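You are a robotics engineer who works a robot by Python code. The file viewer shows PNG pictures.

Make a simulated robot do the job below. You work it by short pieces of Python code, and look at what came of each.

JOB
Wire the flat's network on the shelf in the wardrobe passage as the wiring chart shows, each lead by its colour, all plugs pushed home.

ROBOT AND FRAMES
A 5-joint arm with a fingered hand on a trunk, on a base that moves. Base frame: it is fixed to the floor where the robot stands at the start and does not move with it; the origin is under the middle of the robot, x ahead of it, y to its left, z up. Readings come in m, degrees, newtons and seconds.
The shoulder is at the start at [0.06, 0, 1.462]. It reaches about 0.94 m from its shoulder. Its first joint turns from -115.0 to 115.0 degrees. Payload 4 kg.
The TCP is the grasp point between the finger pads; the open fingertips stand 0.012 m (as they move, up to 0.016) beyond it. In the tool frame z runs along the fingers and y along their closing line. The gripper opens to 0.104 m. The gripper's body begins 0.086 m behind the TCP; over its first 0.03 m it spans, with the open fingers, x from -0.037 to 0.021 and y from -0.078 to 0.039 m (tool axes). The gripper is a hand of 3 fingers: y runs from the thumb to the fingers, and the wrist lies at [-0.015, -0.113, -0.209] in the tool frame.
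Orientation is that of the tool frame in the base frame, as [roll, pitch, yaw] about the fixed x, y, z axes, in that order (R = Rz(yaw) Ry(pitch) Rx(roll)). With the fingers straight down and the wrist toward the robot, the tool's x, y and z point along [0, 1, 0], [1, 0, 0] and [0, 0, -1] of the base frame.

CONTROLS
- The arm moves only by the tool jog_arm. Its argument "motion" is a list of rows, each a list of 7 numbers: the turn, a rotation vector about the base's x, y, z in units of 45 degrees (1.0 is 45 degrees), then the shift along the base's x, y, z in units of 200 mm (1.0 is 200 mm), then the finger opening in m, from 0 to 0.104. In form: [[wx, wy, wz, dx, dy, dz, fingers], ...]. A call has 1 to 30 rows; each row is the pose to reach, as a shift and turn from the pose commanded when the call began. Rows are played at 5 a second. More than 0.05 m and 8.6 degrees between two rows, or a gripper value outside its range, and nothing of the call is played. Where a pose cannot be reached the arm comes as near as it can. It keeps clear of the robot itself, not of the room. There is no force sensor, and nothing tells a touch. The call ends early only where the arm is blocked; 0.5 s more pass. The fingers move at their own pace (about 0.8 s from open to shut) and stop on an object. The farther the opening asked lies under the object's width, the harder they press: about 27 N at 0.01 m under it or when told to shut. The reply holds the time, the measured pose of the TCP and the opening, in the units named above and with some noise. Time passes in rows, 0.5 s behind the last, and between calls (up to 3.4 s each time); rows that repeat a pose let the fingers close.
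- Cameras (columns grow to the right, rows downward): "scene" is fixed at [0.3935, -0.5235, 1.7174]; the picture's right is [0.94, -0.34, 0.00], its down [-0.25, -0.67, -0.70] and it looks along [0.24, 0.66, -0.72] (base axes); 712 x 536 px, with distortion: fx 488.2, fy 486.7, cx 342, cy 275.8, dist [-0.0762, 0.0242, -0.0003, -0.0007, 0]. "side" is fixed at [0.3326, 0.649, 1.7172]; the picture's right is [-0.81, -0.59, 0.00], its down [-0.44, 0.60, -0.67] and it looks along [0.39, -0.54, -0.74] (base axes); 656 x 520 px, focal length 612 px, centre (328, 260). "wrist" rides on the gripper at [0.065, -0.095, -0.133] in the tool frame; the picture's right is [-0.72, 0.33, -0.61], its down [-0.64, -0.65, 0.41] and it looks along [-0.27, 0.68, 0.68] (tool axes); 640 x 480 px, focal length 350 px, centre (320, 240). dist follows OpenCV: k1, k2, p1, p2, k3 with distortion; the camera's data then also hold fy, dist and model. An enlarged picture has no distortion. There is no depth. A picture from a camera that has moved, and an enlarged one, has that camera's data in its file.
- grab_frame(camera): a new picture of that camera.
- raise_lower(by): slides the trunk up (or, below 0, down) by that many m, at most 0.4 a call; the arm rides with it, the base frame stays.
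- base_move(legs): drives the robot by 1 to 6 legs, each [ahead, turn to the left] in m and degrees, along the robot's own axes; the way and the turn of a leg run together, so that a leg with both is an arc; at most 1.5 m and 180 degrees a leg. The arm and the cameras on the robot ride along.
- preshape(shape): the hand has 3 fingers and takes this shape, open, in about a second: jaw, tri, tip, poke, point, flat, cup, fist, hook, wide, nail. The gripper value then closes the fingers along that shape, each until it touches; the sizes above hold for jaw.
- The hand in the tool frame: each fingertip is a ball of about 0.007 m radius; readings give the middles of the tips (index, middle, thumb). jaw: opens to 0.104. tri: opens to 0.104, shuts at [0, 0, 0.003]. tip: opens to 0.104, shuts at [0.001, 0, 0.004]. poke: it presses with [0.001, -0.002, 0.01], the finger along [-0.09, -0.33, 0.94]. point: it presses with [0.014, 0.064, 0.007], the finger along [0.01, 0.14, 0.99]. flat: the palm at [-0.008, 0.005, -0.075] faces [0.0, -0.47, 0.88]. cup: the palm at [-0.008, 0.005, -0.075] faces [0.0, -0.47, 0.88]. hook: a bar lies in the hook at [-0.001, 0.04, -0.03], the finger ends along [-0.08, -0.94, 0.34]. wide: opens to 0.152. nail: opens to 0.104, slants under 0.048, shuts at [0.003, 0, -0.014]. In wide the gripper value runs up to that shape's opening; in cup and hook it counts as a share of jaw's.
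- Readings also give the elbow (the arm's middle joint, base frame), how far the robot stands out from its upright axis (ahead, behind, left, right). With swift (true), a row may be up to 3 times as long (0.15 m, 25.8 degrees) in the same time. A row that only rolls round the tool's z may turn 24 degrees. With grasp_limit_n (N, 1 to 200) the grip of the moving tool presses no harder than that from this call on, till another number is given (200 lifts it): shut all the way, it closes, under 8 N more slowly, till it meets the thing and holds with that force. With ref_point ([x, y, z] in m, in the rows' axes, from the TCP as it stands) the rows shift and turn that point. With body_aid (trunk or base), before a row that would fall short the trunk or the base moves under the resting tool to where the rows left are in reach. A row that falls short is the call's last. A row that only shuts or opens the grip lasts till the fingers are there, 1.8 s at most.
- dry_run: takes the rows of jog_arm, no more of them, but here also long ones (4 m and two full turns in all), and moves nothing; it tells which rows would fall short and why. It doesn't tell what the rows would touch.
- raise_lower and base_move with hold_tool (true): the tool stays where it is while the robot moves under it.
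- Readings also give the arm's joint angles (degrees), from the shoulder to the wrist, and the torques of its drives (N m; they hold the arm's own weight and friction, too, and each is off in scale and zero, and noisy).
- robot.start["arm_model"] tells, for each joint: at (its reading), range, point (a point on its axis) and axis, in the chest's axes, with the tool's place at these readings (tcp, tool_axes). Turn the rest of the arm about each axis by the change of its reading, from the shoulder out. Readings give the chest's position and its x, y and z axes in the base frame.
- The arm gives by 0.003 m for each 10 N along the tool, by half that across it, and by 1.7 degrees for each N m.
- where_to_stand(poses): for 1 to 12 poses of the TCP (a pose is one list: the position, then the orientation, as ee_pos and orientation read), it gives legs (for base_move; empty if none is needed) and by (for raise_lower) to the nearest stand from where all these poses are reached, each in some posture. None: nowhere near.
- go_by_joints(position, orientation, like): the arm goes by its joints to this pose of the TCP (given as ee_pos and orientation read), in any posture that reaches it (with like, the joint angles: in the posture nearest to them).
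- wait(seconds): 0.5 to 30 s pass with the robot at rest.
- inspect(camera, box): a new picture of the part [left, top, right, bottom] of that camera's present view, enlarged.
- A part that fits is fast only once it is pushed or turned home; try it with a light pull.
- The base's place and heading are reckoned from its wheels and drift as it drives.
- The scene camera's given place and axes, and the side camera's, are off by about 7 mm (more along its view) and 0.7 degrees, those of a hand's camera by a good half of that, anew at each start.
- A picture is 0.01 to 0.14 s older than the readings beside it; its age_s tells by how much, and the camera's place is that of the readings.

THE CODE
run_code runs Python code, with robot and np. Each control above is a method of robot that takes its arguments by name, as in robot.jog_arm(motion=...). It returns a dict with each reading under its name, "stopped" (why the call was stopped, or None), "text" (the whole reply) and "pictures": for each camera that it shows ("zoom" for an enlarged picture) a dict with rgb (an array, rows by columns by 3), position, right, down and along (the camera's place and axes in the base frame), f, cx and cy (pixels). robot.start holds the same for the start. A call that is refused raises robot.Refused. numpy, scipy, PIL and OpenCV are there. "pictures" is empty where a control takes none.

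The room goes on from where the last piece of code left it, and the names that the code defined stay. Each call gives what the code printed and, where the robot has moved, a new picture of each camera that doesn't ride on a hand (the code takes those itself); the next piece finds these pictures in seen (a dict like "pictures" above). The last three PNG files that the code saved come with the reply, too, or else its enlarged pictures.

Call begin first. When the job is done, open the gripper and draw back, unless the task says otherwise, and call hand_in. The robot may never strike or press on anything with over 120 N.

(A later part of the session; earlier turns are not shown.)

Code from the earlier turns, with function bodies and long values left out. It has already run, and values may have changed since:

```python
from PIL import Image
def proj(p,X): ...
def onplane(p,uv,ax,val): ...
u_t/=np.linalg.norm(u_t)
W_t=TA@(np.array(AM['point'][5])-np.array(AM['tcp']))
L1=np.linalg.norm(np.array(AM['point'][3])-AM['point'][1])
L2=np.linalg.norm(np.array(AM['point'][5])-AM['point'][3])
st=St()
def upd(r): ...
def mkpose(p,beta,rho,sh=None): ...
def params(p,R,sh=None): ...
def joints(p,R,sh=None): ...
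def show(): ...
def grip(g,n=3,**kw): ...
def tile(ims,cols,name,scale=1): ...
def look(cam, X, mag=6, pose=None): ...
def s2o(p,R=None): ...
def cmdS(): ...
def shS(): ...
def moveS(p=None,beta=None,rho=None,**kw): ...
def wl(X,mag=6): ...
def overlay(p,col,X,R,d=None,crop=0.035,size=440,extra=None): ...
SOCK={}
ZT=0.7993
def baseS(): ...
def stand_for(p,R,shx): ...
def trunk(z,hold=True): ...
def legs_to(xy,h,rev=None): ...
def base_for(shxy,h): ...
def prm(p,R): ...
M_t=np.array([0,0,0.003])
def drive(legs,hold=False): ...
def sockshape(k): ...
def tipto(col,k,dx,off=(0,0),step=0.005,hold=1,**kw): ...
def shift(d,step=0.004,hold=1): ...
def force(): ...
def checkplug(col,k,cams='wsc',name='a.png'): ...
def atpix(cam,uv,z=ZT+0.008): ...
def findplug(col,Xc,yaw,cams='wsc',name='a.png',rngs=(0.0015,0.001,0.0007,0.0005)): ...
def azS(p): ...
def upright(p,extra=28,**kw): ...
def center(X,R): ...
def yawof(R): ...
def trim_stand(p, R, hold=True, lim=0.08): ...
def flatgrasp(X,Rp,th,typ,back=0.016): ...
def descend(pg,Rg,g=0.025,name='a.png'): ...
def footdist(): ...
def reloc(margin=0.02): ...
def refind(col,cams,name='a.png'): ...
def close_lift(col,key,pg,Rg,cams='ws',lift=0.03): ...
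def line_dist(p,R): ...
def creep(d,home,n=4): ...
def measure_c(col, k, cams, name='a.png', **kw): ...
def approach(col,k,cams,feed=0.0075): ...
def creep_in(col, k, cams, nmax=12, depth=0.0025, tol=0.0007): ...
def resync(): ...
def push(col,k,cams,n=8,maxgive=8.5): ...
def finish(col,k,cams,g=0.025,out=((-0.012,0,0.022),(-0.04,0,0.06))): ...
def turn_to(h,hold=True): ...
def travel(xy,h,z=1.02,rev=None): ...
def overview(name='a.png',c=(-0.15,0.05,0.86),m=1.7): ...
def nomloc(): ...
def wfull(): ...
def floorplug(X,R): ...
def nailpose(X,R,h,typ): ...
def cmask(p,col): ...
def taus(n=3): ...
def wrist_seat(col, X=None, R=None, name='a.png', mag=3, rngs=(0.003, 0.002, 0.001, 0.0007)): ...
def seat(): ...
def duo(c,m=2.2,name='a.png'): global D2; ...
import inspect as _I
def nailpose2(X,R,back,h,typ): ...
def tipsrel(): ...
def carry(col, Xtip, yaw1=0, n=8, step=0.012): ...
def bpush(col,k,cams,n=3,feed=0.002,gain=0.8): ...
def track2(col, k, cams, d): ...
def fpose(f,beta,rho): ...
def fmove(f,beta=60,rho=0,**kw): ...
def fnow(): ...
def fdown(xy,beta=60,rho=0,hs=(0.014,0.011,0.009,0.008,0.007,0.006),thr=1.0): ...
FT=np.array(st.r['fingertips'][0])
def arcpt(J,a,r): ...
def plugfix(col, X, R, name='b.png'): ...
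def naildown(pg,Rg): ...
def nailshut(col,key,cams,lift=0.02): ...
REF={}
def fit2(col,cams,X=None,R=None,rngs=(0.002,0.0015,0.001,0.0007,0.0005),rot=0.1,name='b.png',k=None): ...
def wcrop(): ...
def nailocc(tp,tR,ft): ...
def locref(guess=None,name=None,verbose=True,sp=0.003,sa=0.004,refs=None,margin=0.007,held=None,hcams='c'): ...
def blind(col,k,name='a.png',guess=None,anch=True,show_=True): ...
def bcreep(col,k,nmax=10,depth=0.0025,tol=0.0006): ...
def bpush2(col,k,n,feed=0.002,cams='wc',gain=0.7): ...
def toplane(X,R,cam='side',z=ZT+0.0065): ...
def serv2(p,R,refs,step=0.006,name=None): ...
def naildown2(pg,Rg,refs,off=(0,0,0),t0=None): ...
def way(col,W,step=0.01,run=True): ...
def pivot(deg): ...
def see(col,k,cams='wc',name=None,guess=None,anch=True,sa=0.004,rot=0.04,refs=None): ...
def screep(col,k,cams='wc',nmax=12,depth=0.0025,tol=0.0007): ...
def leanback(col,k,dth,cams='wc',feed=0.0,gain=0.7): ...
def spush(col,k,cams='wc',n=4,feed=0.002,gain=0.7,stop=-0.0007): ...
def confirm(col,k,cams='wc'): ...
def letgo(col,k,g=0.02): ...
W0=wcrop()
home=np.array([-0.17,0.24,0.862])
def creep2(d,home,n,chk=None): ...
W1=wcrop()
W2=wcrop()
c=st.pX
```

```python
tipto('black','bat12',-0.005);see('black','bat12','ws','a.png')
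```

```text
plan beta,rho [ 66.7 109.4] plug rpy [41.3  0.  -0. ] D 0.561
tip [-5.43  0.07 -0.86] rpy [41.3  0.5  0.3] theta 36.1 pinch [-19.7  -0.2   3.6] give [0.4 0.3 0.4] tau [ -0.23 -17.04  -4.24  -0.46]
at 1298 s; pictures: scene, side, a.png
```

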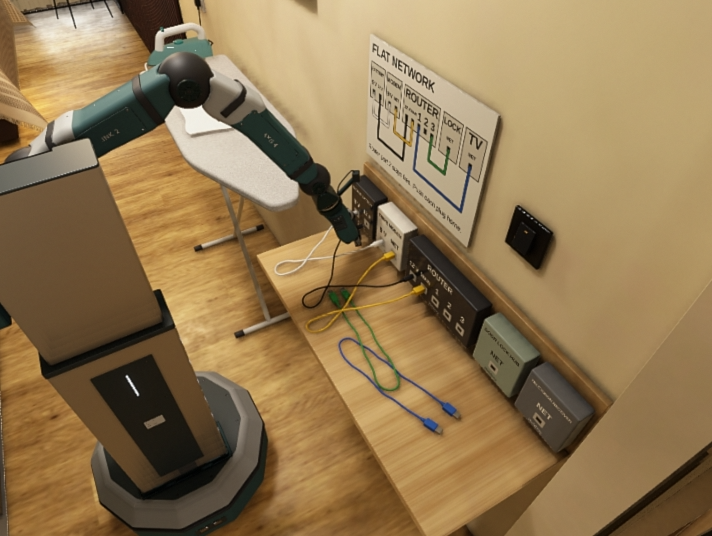

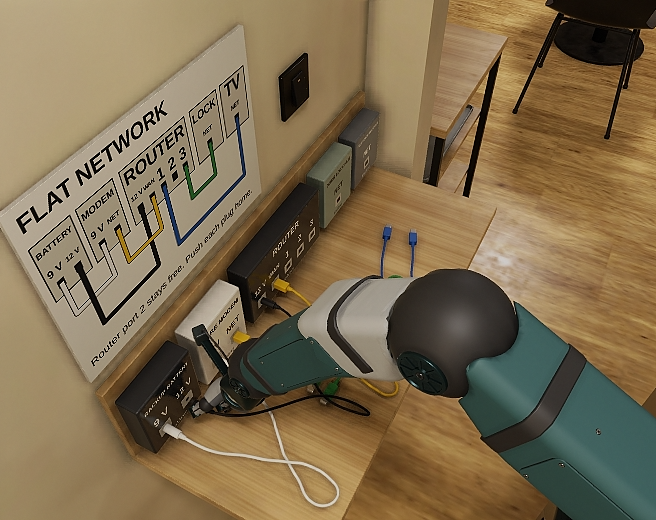

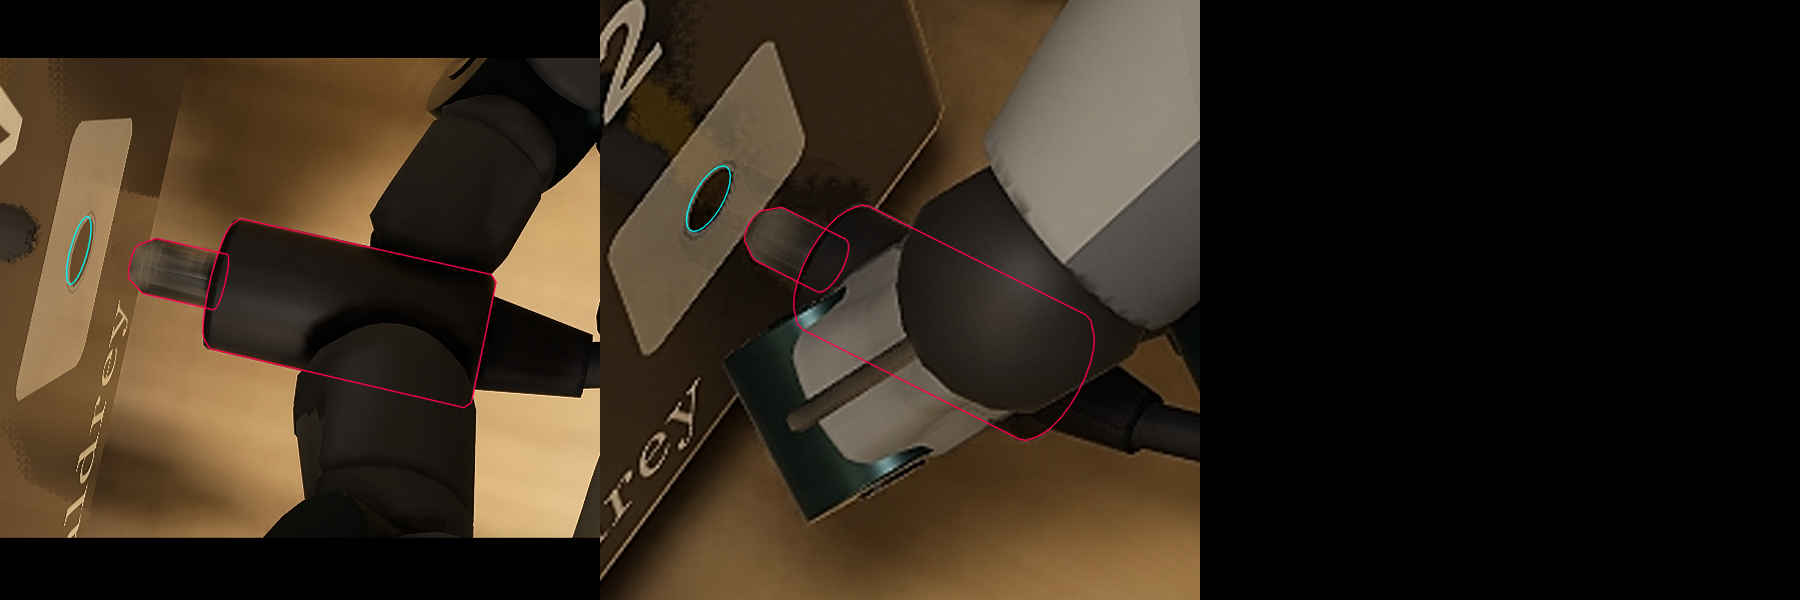

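```python
TB=st.tau.copy();print(screep('black','bat12','ws'))
```

```text
tip [-2.24  0.21 -0.38] rpy [41.3  0.6  0.5] theta 36.4 pinch [-19.8  -0.1   3.7] give [-0.2 -0.1 -0.1] tau [ -0.29 -17.15  -4.12  -0.38]
tip [-0.39  0.18  0.44] rpy [41.4 -1.2 -0.4] theta 34.4 pinch [-19.6  -0.1   3.7] give [-0.1 -0.6  0.2] tau [ -0.52 -16.37  -4.43  -0.47]
tip [0.95 0.1  0.75] rpy [41.3 -0.2  1.3] theta 36.2 pinch [-19.7   0.1   3.1] give [ 0.3  0.  -0.4] tau [  0.29 -16.79  -4.57  -0.94]
tip [2.95 0.15 0.87] rpy [41.3 -0.2  1.3] theta 36.3 pinch [-19.1   0.8   3.2] give [-0.3 -0.2 -0.8] tau [  0.99 -16.75  -5.42  -1.41]
True
at 1302 s; pictures: scene, side, a.png
```

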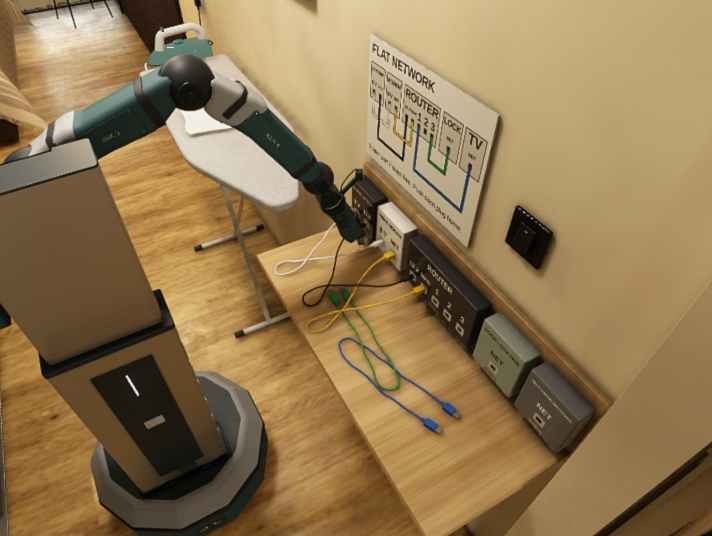

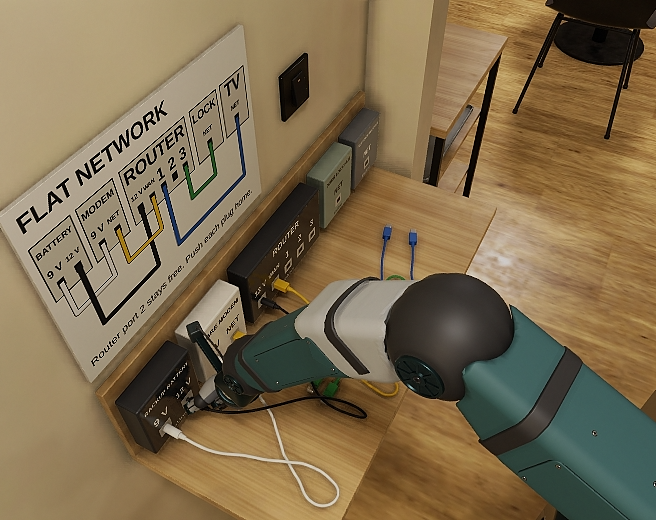

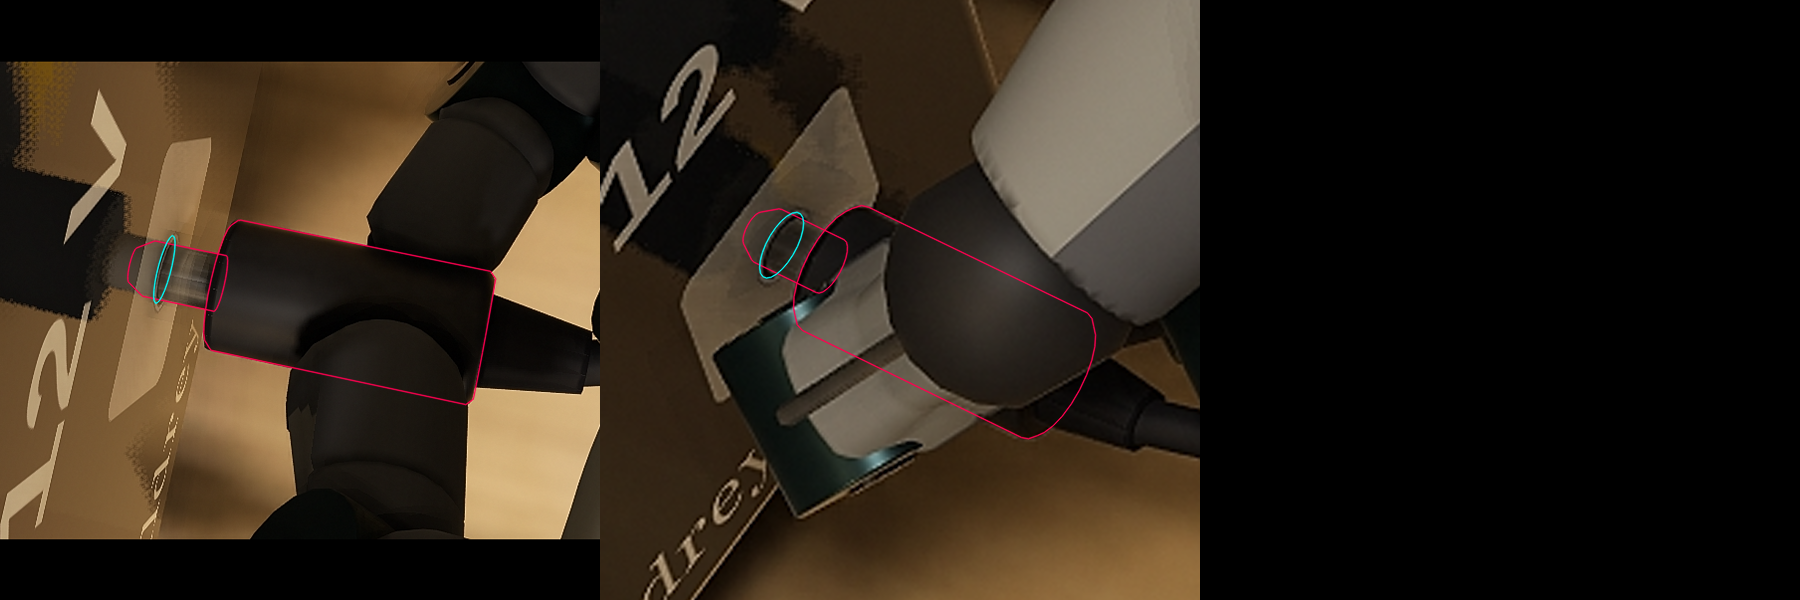

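```python
grip(0.0,3,grasp_limit_n=18);spush('black','bat12','ws',n=4)
```

```text
tip [3.38 0.12 0.62] rpy [41.3  0.   1.5] theta 36.6 pinch [-18.6   1.    3.4] give [ 0.7  0.3 -0.9] tau [  0.73 -16.98  -6.41  -1.59]
tip [4.15 0.11 0.72] rpy [41.4 -0.7  1. ] theta 35.7 pinch [-18.2   0.9   3.4] give [ 1.5  0.6 -0.8] tau [  0.02 -17.66  -6.91  -1.98]
tip [4.71 0.11 0.68] rpy [41.4 -0.8  0.9] theta 35.5 pinch [-18.    1.2   3.2] give [ 2.5  0.8 -0.5] tau [ -1.05 -18.46  -7.18  -2.39]
tip [6.94 0.09 0.72] rpy [41.4  0.9  1. ] theta 36.9 pinch [-17.9   1.2   3. ] give [ 2.1  1.1 -0.8] tau [  0.42 -18.29  -7.53  -2.17]
shoulder -1.86
at 1305 s; pictures: scene, side, a.png
```

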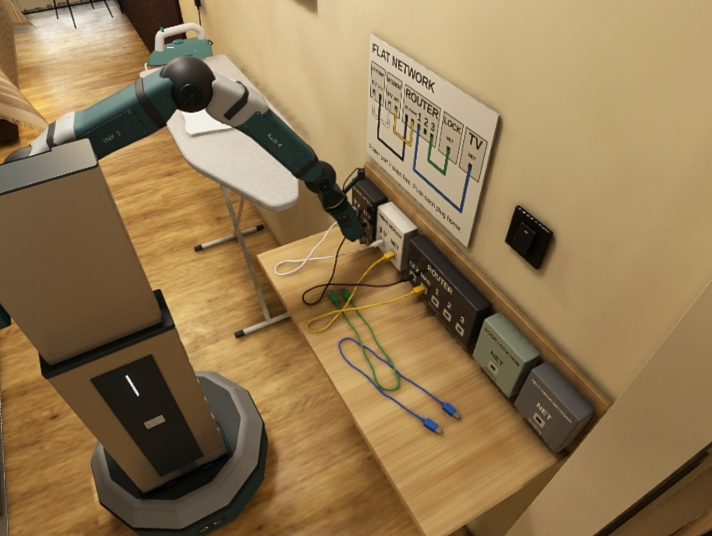

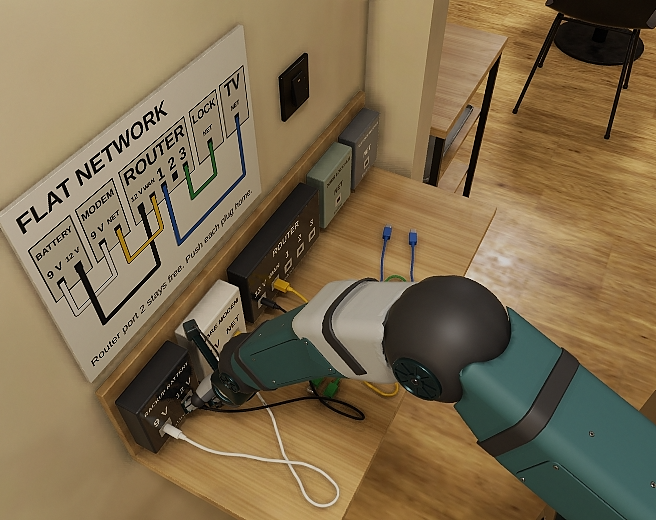

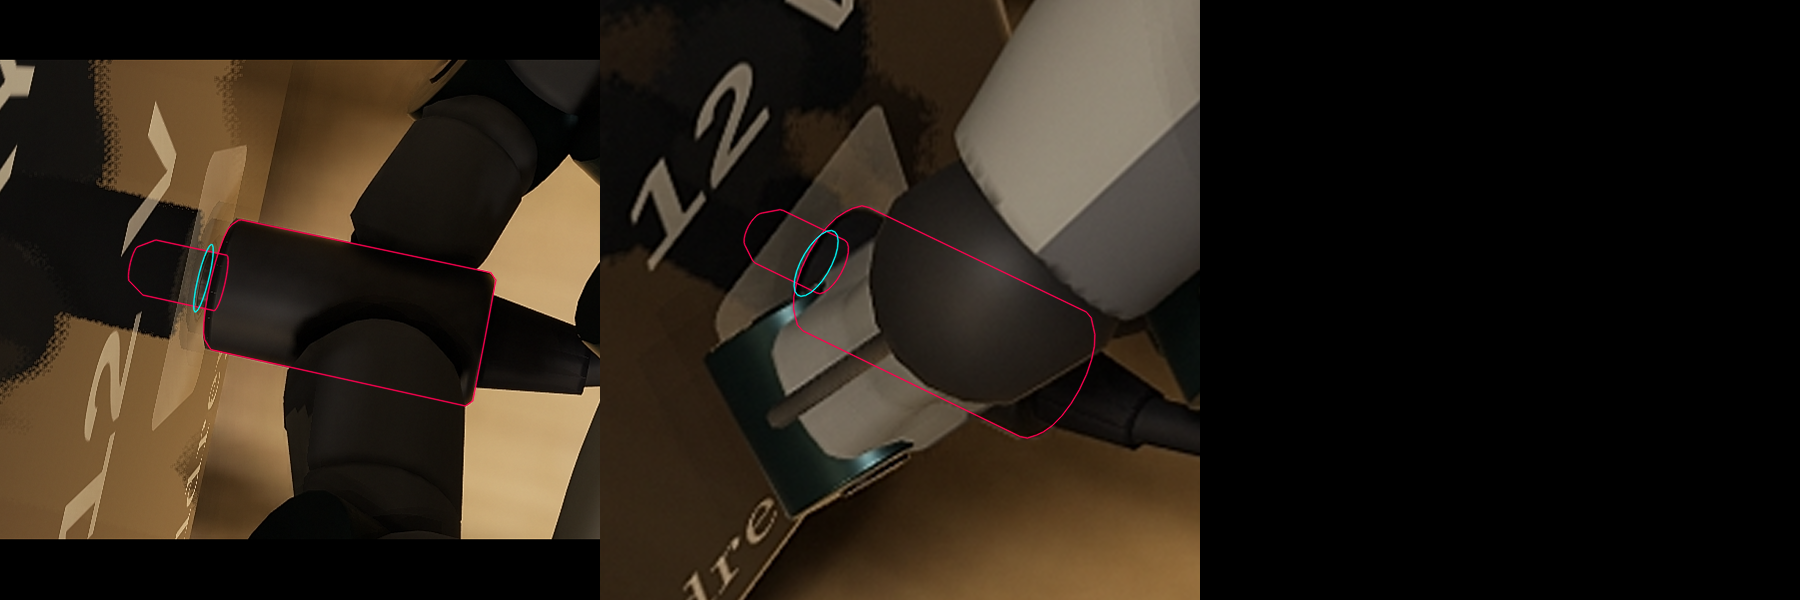

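```python
spush('black','bat12','ws',n=2)
if st.pX[0]>-0.0007: confirm('black','bat12','ws')
```

```text
tip [8.97 0.02 0.56] rpy [41.4  0.6 -0.8] theta 35.6 pinch [-17.4   1.1   3.5] give [ 2.   0.5 -0.7] tau [ -0.55 -17.89  -7.37  -2.56]
shoulder 0.17
tip [9.02 0.08 0.31] rpy [41.3  0.4 -0.4] theta 35.4 pinch [-17.    0.5   3.6] give [ 3.6  0.5 -0.4] tau [ -0.75 -19.05  -8.81  -3.03]
tip [ 8.86 -0.07  1.27] rpy [41.2 -0.2 -0.8] theta 34.8 pinch [-17.3   0.5   3.1] give [-2.2  0.1 -0.6] tau [  1.23 -17.56  -5.32  -1.06]
at 1308 s; pictures: scene, side, a.png
```

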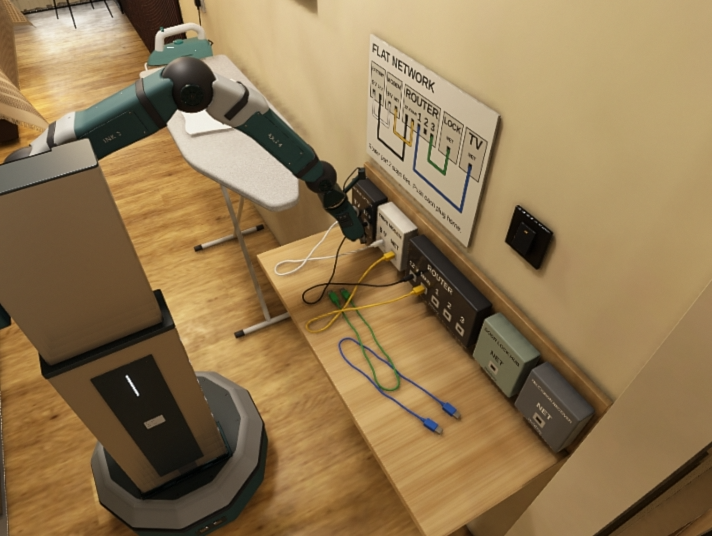

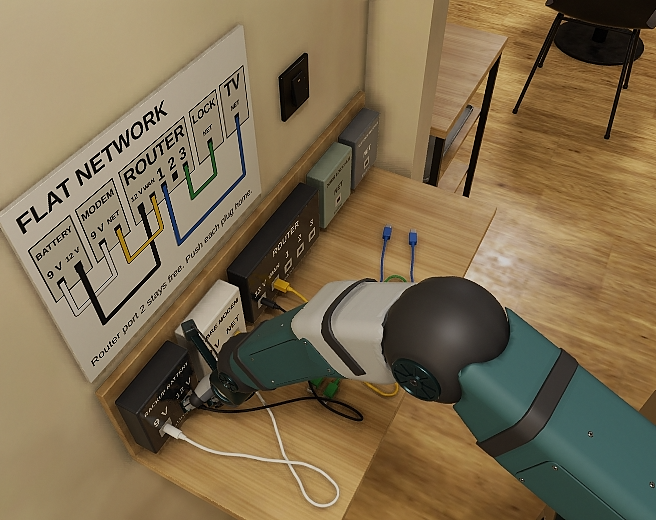

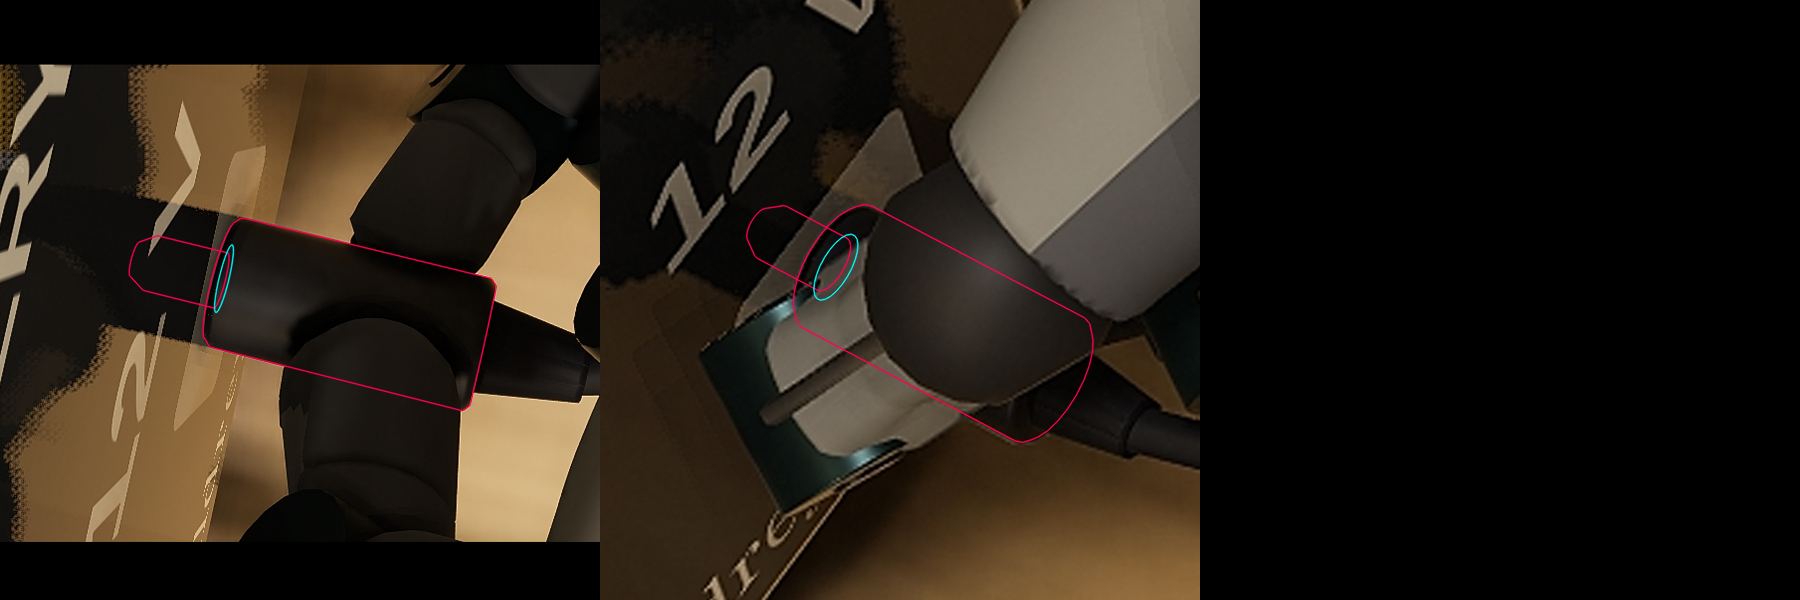

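```python
letgo('black','bat12',0.019)
show()
print(REF.keys())
checkplug('black','bat12','ws')
```

```text
off along [ 0.   -0.66  0.75]
t 1313.3 p [0.7223 0.3585 0.9319] cmd-p mm [0. 0. 0.] dR [ 0.05 -0.    0.  ] w 0.0203 q [102.8  47.2  96.7  12.6 109.2] tau [ -0.34 -15.26  -4.43  -0.46  -0.05] base [ 0.101   0.3279 97.6   ] sh [0.0913 0.3885 1.1999]
dict_keys(['gr1', 'gr2', 'modN', 'bat9', 'mod9', 'wan', 'bl2', 'bl1', 'r12'])
black X [0.0017 0.3645 0.8606] rpy [ 0.9 -4.8 17. ] n [5, 4] med 0.58
bat12 shoulder - socket mm [ 1.71  4.95 -3.98]
at 1313 s; pictures: scene, side, a.png
```

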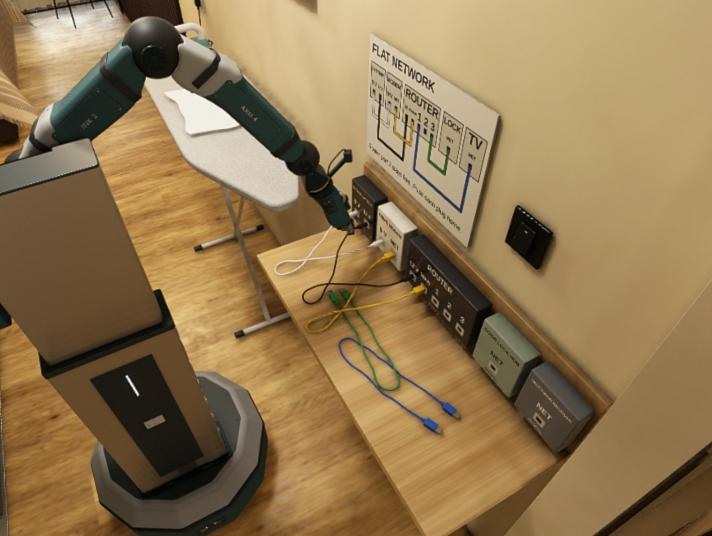

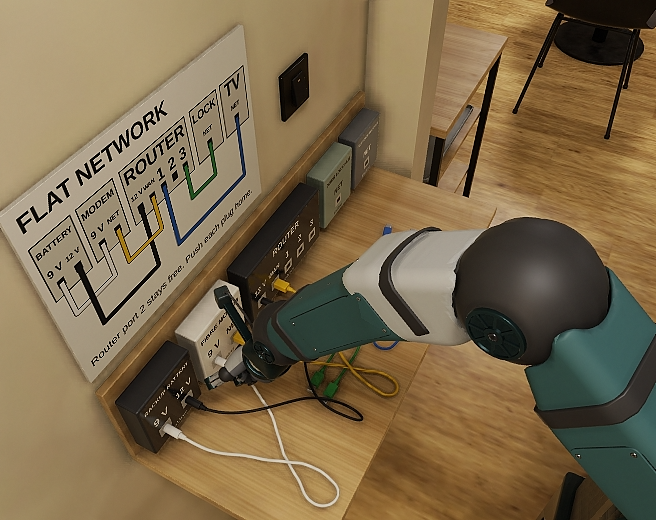

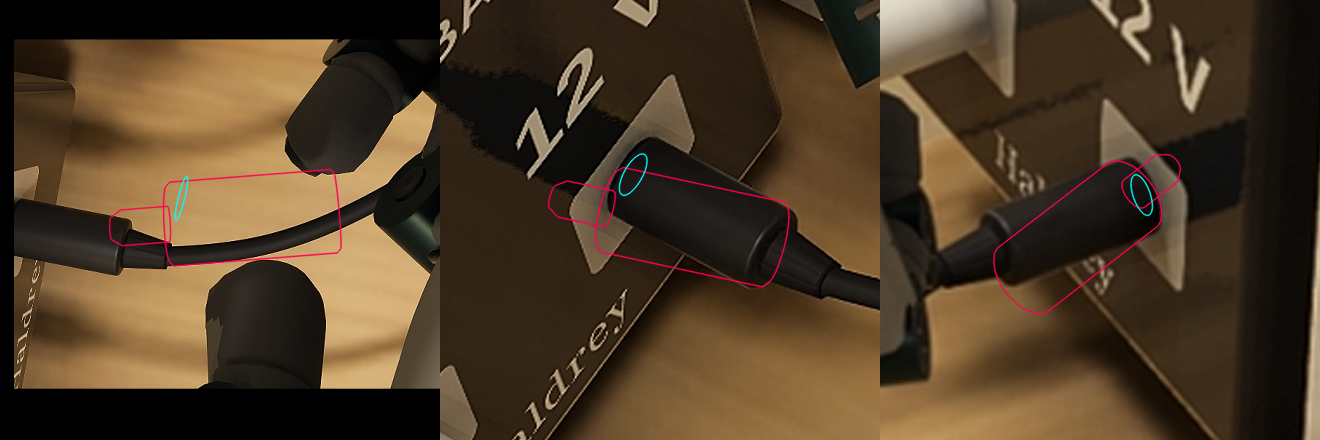

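```python
shift([-0.05,-0.03,0.03],step=0.02)
print(prm() if callable(prm) else prm, baseS(), shS())
moveS([-0.18,0.2,0.97],60,60,step=0.03)
reloc()
checkplug('black','bat12','sc')
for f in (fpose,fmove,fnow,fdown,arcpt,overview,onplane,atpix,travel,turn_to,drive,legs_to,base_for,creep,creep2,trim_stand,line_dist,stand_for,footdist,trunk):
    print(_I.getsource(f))
```

```text
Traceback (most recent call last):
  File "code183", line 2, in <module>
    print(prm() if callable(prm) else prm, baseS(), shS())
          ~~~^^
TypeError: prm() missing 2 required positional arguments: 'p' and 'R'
at 1314 s; pictures: scene, side
```

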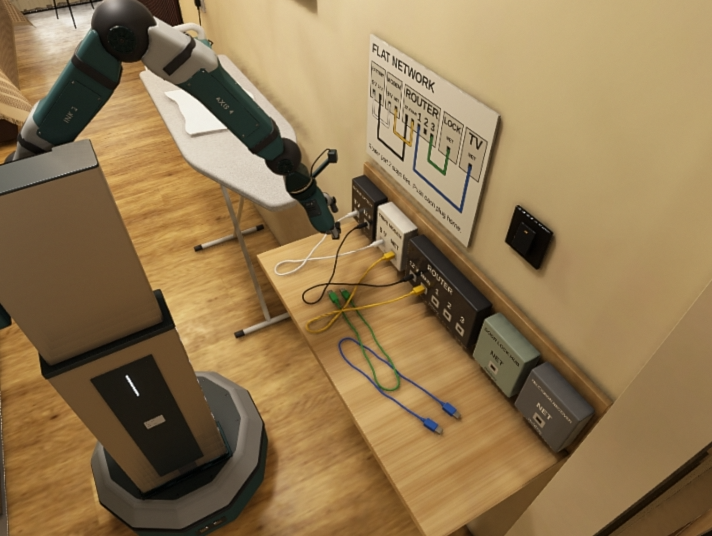

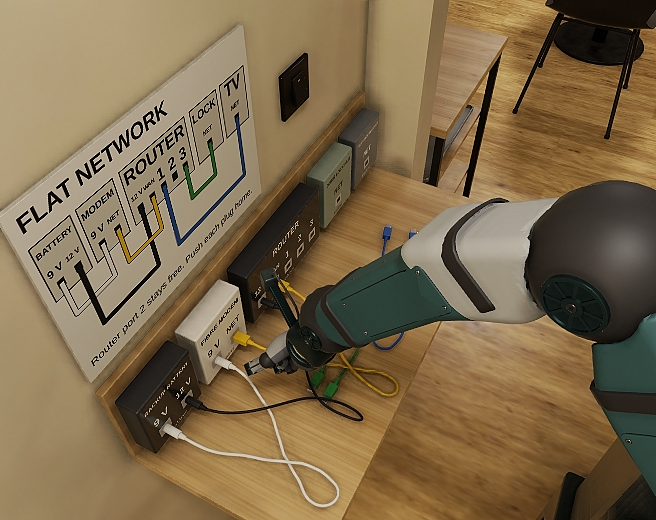

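```python
checkplug('black','bat12','sc')
print(baseS(), shS(), cmdS()[0])
```

```text
black X [0.0002 0.3594 0.8647] rpy [ 0.  -1.8 -0.6] n [3, 87] med 0.35
bat12 shoulder - socket mm [ 0.18 -0.14  0.13]
[-0.6853  0.377  91.5706] [-0.687   0.437   1.2002] [-0.1122  0.3122  0.9621]
at 1314 s; pictures: a.png
```

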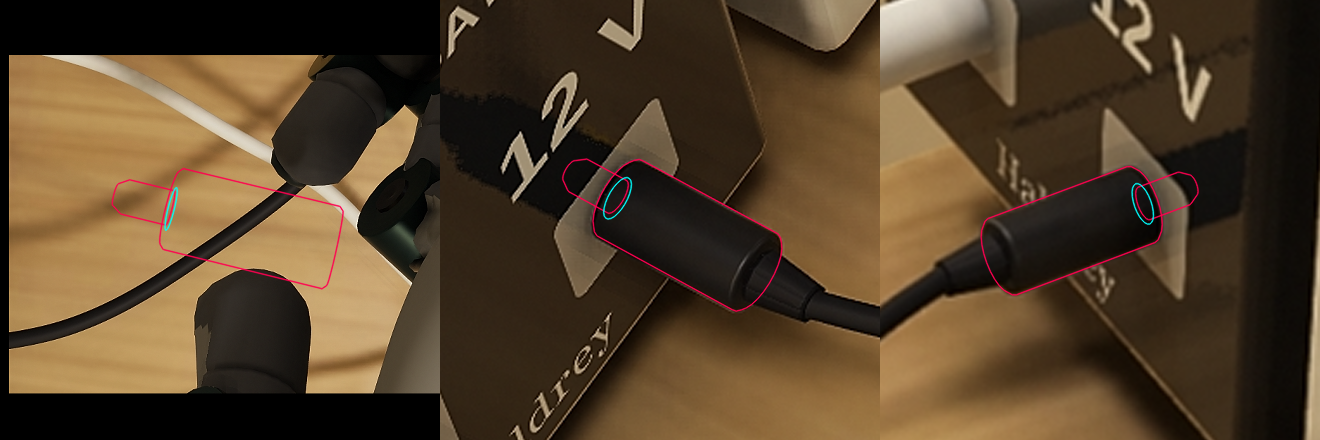

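```python
Image.new('RGB',(8,8)).save('a.png')
```

```text
at 1314 s; pictures: a.png
```

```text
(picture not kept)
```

```python
REF['bat12']=('black',SOCK['bat12'].copy(),np.eye(3))
print(W_t,u_t,M_t,L1,L2,FT)
import cv2
def topview(cam,z=ZT+0.003,X=(-0.34,0.02),Y=(-0.40,0.48),res=0.0007,grid=True):
    # orthographic view on the shelf: wall at the top, +Y to the left
    xs=np.arange(X[1],X[0],-res);ys=np.arange(Y[1],Y[0],-res);G=np.stack(list(np.meshgrid(xs,ys,indexing='ij'))+[np.full((len(xs),len(ys)),z)],-1)
    out=np.zeros(G.shape[:2]+(3,),np.uint8);got=np.zeros(G.shape[:2],bool)
    for cy in np.linspace(Y[0]+0.13,Y[1]-0.13,3 if Y[1]-Y[0]>0.65 else 2):
        p=look(cam,np.array([(X[0]+X[1])/2,cy,z]),2.0)
        uv=proj(p,G.reshape(-1,3)).reshape(G.shape[:2]+(2,)).astype(np.float32);h,w=p['rgb'].shape[:2]
        ok=(uv[...,0]>1)&(uv[...,0]<w-2)&(uv[...,1]>1)&(uv[...,1]<h-2)&~got
        im=cv2.remap(np.ascontiguousarray(p['rgb']),uv[...,0]-0.5,uv[...,1]-0.5,cv2.INTER_LINEAR);out[ok]=im[ok];got|=ok
    if grid:
        for x in np.arange(-0.35,0.03,0.05):
            r=int((X[1]-x)/res)
            if 0<=r<len(xs):out[r,::4]=(255,255,255);cv2.putText(out,'%.2f'%x,(2,r-2),0,0.45,(255,255,255),1)
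        for y in np.arange(-0.4,0.5,0.05):
            c=int((Y[1]-y)/res)
            if 0<=c<len(ys):out[::4,c]=(255,255,255);cv2.putText(out,'%.2f'%y,(c+2,len(xs)-4),0,0.45,(255,255,255),1)
    return out
Image.fromarray(topview('scene')).save('a.png')
```

```text
[-0.0151 -0.1135 -0.2092] [-0.      0.6018  0.7986] [0.    0.    0.003] 0.3413508752002842 0.3566195171327559 [ 0.0141  0.0627 -0.0013]
at 1314 s; pictures: a.png
```

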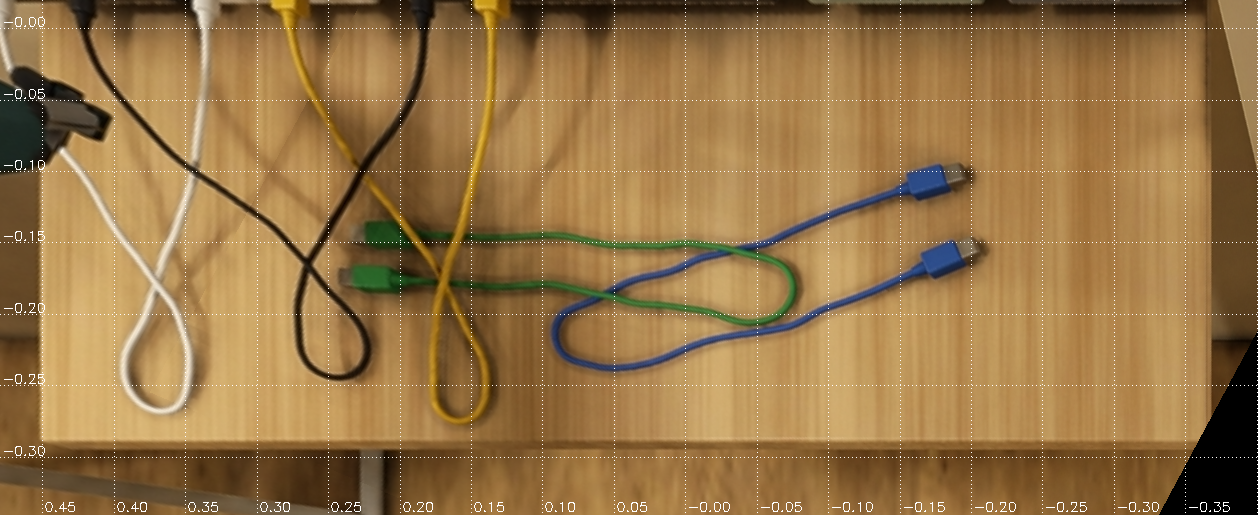

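```python
b=baseS()
upright([b[0]+0.48,b[1]-0.02,1.02])
turn_to(-90)
print(baseS(),shS());show()
upd(robot.preshape(shape='point'));st.g=0.104
drive([[0.2,0]],False);resync()
moveS([-0.22,0.02,0.97],55,10)
reloc();print(baseS(),shS());show()
Image.fromarray(topview('scene')).save('a.png')
```

```text
base [ -0.6848   0.3773 -86.1693] sh [-0.6808  0.3175  1.2001]
[ -0.6848   0.3773 -90.0796] [-0.6849  0.3173  1.2001]
t 1344.2 p [0.5757 0.3784 1.021 ] cmd-p mm [0. 0. 0.] dR [-0.02 -0.    0.01] w 0.0203 q [-89.6  32.3  99.8  48.1  32.5] tau [ -0.41 -12.71  -4.83  -0.07   0.  ] base [  0.1024   0.3291 -80.6   ] sh [0.1096 0.2702 1.1999]
base [ -0.6853   0.1803 -89.8762] sh [-0.6852  0.1203  1.1988]
coarse 9 0 shift mm [ 0.1 -0.  -0.6] yaw -0.13
loc n=12 med=0.02px tcp [-0.2197  0.0201  0.9694] true-cmd mm [0.19 0.17 0.07] deg [-0.02  0.05 -0.04]
anchored: base [ -0.6867   0.1813 -90.0566] sh [-0.6868  0.1213  1.198 ]
[ -0.6867   0.1813 -90.0566] [-0.6868  0.1213  1.198 ]
t 1350.1 p [0.6193 0.0568 0.97  ] cmd-p mm [1.2057 2.0668 0.9949] dR [0.04 0.1  0.04] w 0.0001 q [-75.2  26.3 128.9 -10.3   9.9] tau [  0.24 -10.96  -3.47  -0.69   0.05] base [  0.131    0.1381 -80.    ] sh [0.143  0.0774 1.1996]
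at 1350 s; pictures: scene, side, a.png
```

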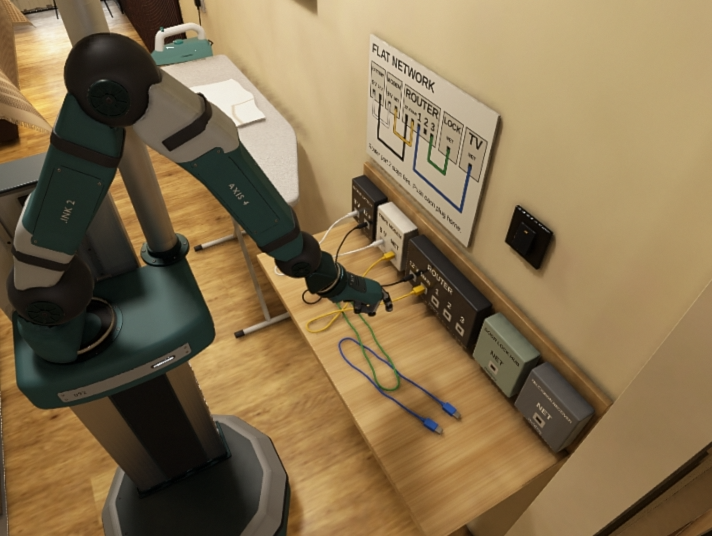

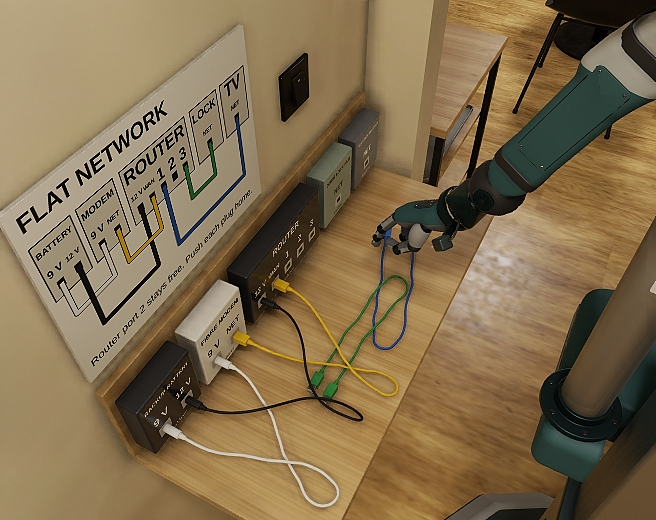

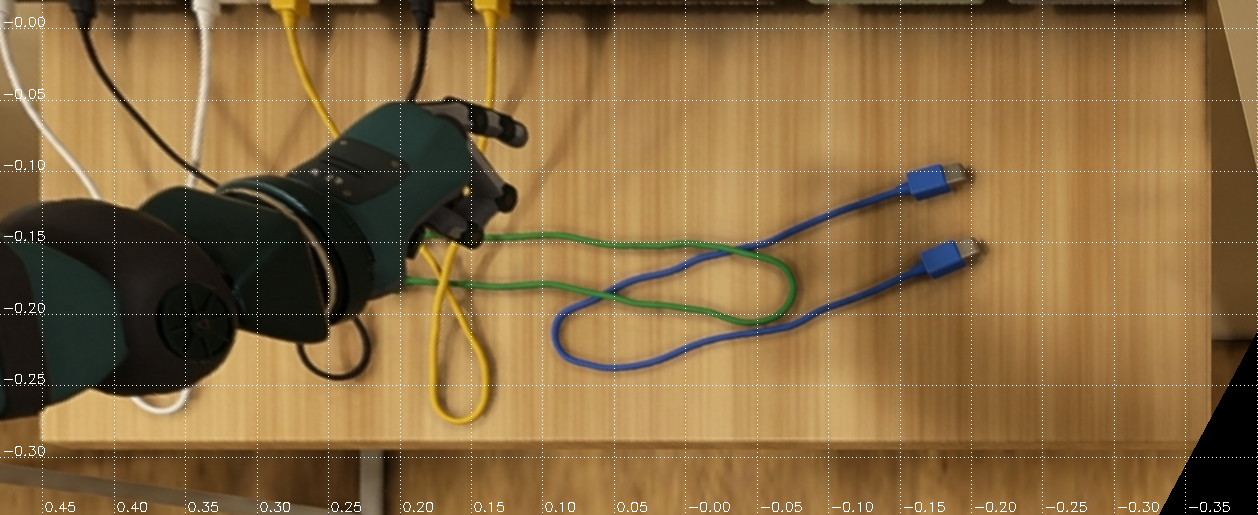

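```python
for k in ('bl1','bl2'):REF.pop(k,None)
fmove([-0.135,-0.168,ZT+0.08],55,0);fnow()
fmove([-0.135,-0.168,ZT+0.025],55,0,step=0.012,hold=1);f=fnow()
tile([look('side',f,4),look('scene',f,4),wl(f,2)],3,'a.png',0.8)
print(joints(st.cmd_p,st.cmd_R))
```

```text
finger [-0.1327 -0.1689  0.8768] above shelf mm 77.5 True
finger [-0.136  -0.1681  0.8243] above shelf mm 25.0 True
[-20.3951 -28.6908  93.4723  -9.7815   0.0086   0.4785]
at 1354 s; pictures: scene, side, a.png
```

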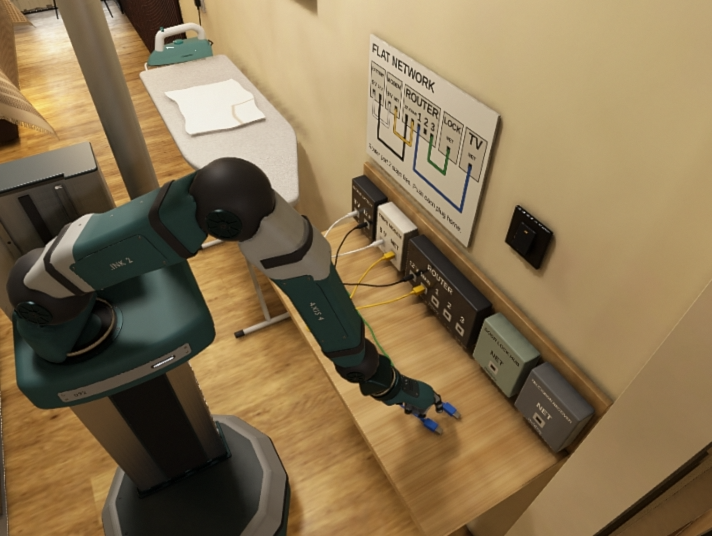

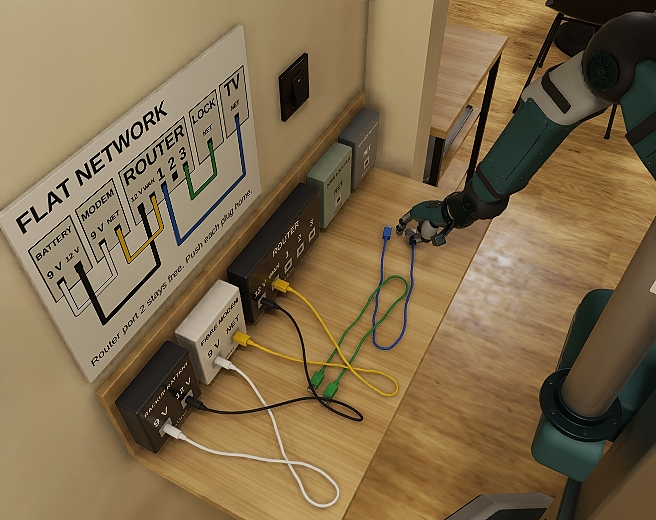

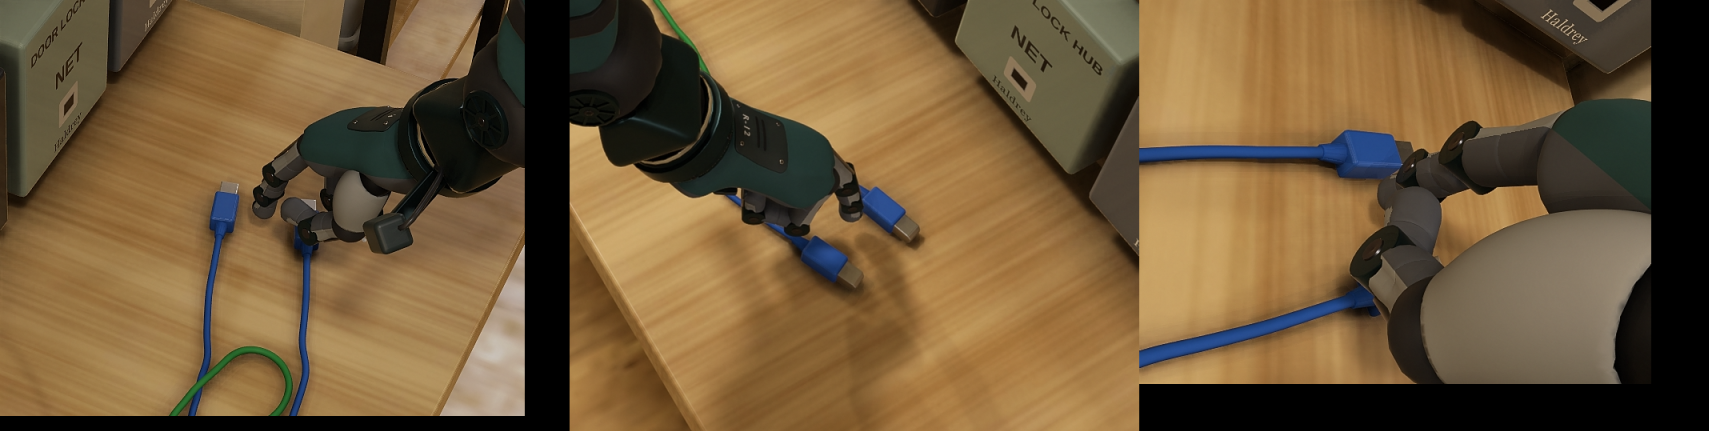

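```python
def rake(P,h=0.0095,beta=60,rho=0,step=0.01,up=0.04,fix=True):
    P=np.array(P,float)
    fmove([*P[0],ZT+0.035],beta,rho,step=0.025,hold=1);fnow()
    fmove([*P[0],ZT+0.018],beta,rho,step=0.008,hold=1);fnow()
    fmove([*P[0],ZT+h],beta,rho,step=0.005,hold=1);fnow()
    for q in P[1:]:
        fmove([*q,ZT+h],beta,rho,step=step,hold=1 if fix else 0)
        if fix:fnow()
    if up:fmove([*P[-1],ZT+up],beta,rho,step=0.012)
rake([(-0.135,-0.166),(-0.095,-0.152),(-0.062,-0.135)])
fmove([-0.17,-0.2,ZT+0.05],60,0)
Image.fromarray(np.vstack([topview('side',Y=(-0.38,0.26)),topview('scene',Y=(-0.38,0.26))])).save('a.png')
```

```text
finger [-0.1353 -0.1651  0.8338] above shelf mm 34.5 True
finger [-0.1352 -0.1653  0.8147] above shelf mm 15.4 True
finger [-0.1338 -0.1659  0.8064] above shelf mm 7.1 True
finger [-0.0939 -0.1536  0.8085] above shelf mm 9.2 True
finger [-0.0631 -0.1345  0.8069] above shelf mm 7.6 True
at 1361 s; pictures: scene, side, a.png
```

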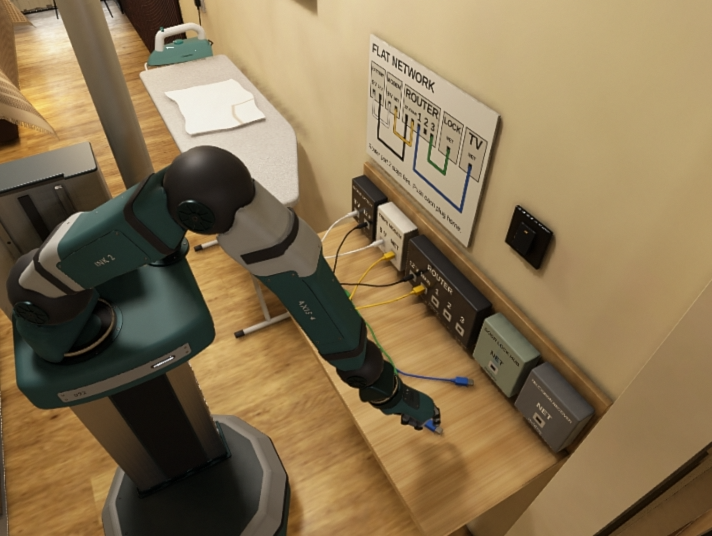

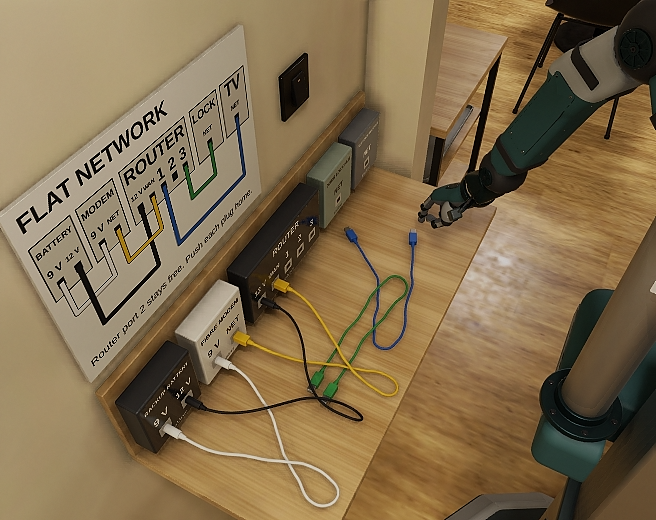

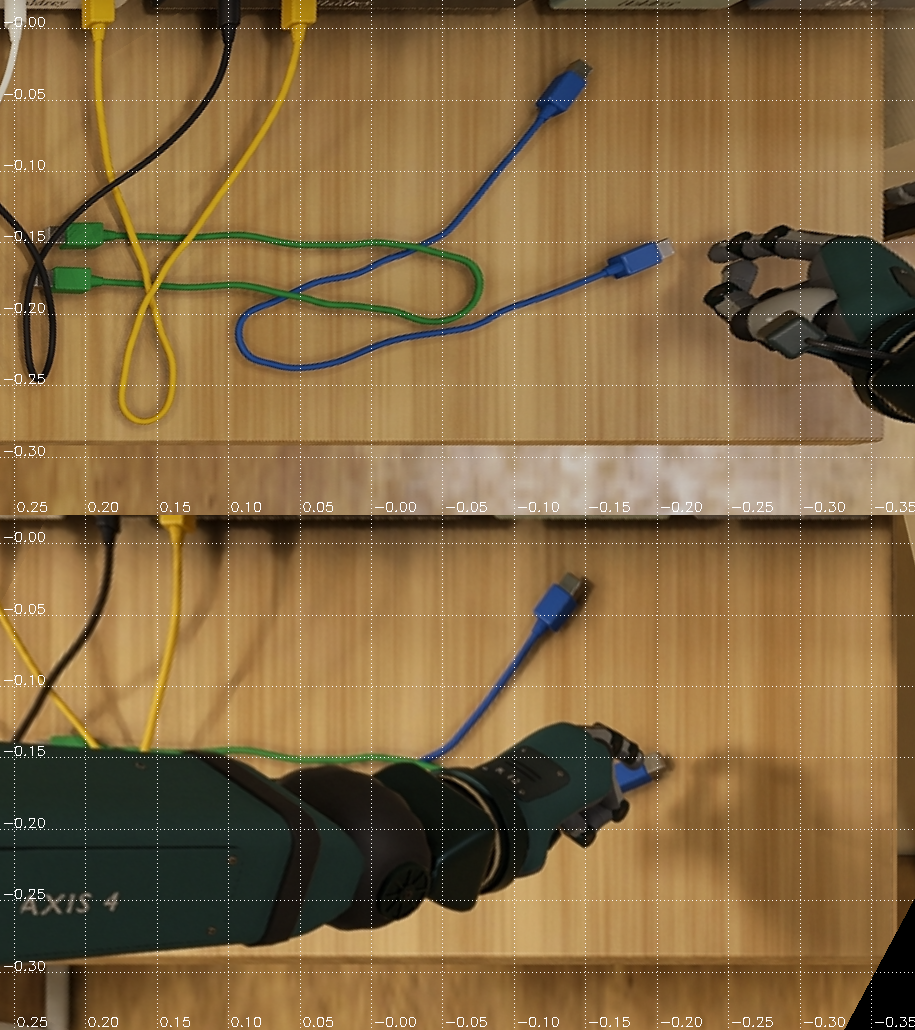

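```python
def tv(name='a.png',Y=(-0.38,0.26),cams=('side','scene')):Image.fromarray(np.vstack([topview(c,Y=Y) for c in cams])).save(name)
rake([(-0.19,-0.186),(-0.155,-0.178),(-0.125,-0.16)],h=0.0105)
fmove([-0.15,-0.24,ZT+0.06],60,0)
tv(cams=('side',))
```

```text
localize failed 1
localize failed 1
finger [-0.1898 -0.1863  0.8328] above shelf mm 33.5 False
localize failed 1
localize failed 1
finger [-0.1898 -0.1863  0.8158] above shelf mm 16.5 False
localize failed 1
localize failed 1
finger [-0.1898 -0.1863  0.8083] above shelf mm 9.0 False
localize failed 2
localize failed 2
finger [-0.1548 -0.1783  0.8083] above shelf mm 9.0 False
finger [-0.1242 -0.1609  0.8073] above shelf mm 8.0 True
at 1369 s; pictures: scene, side, a.png
```

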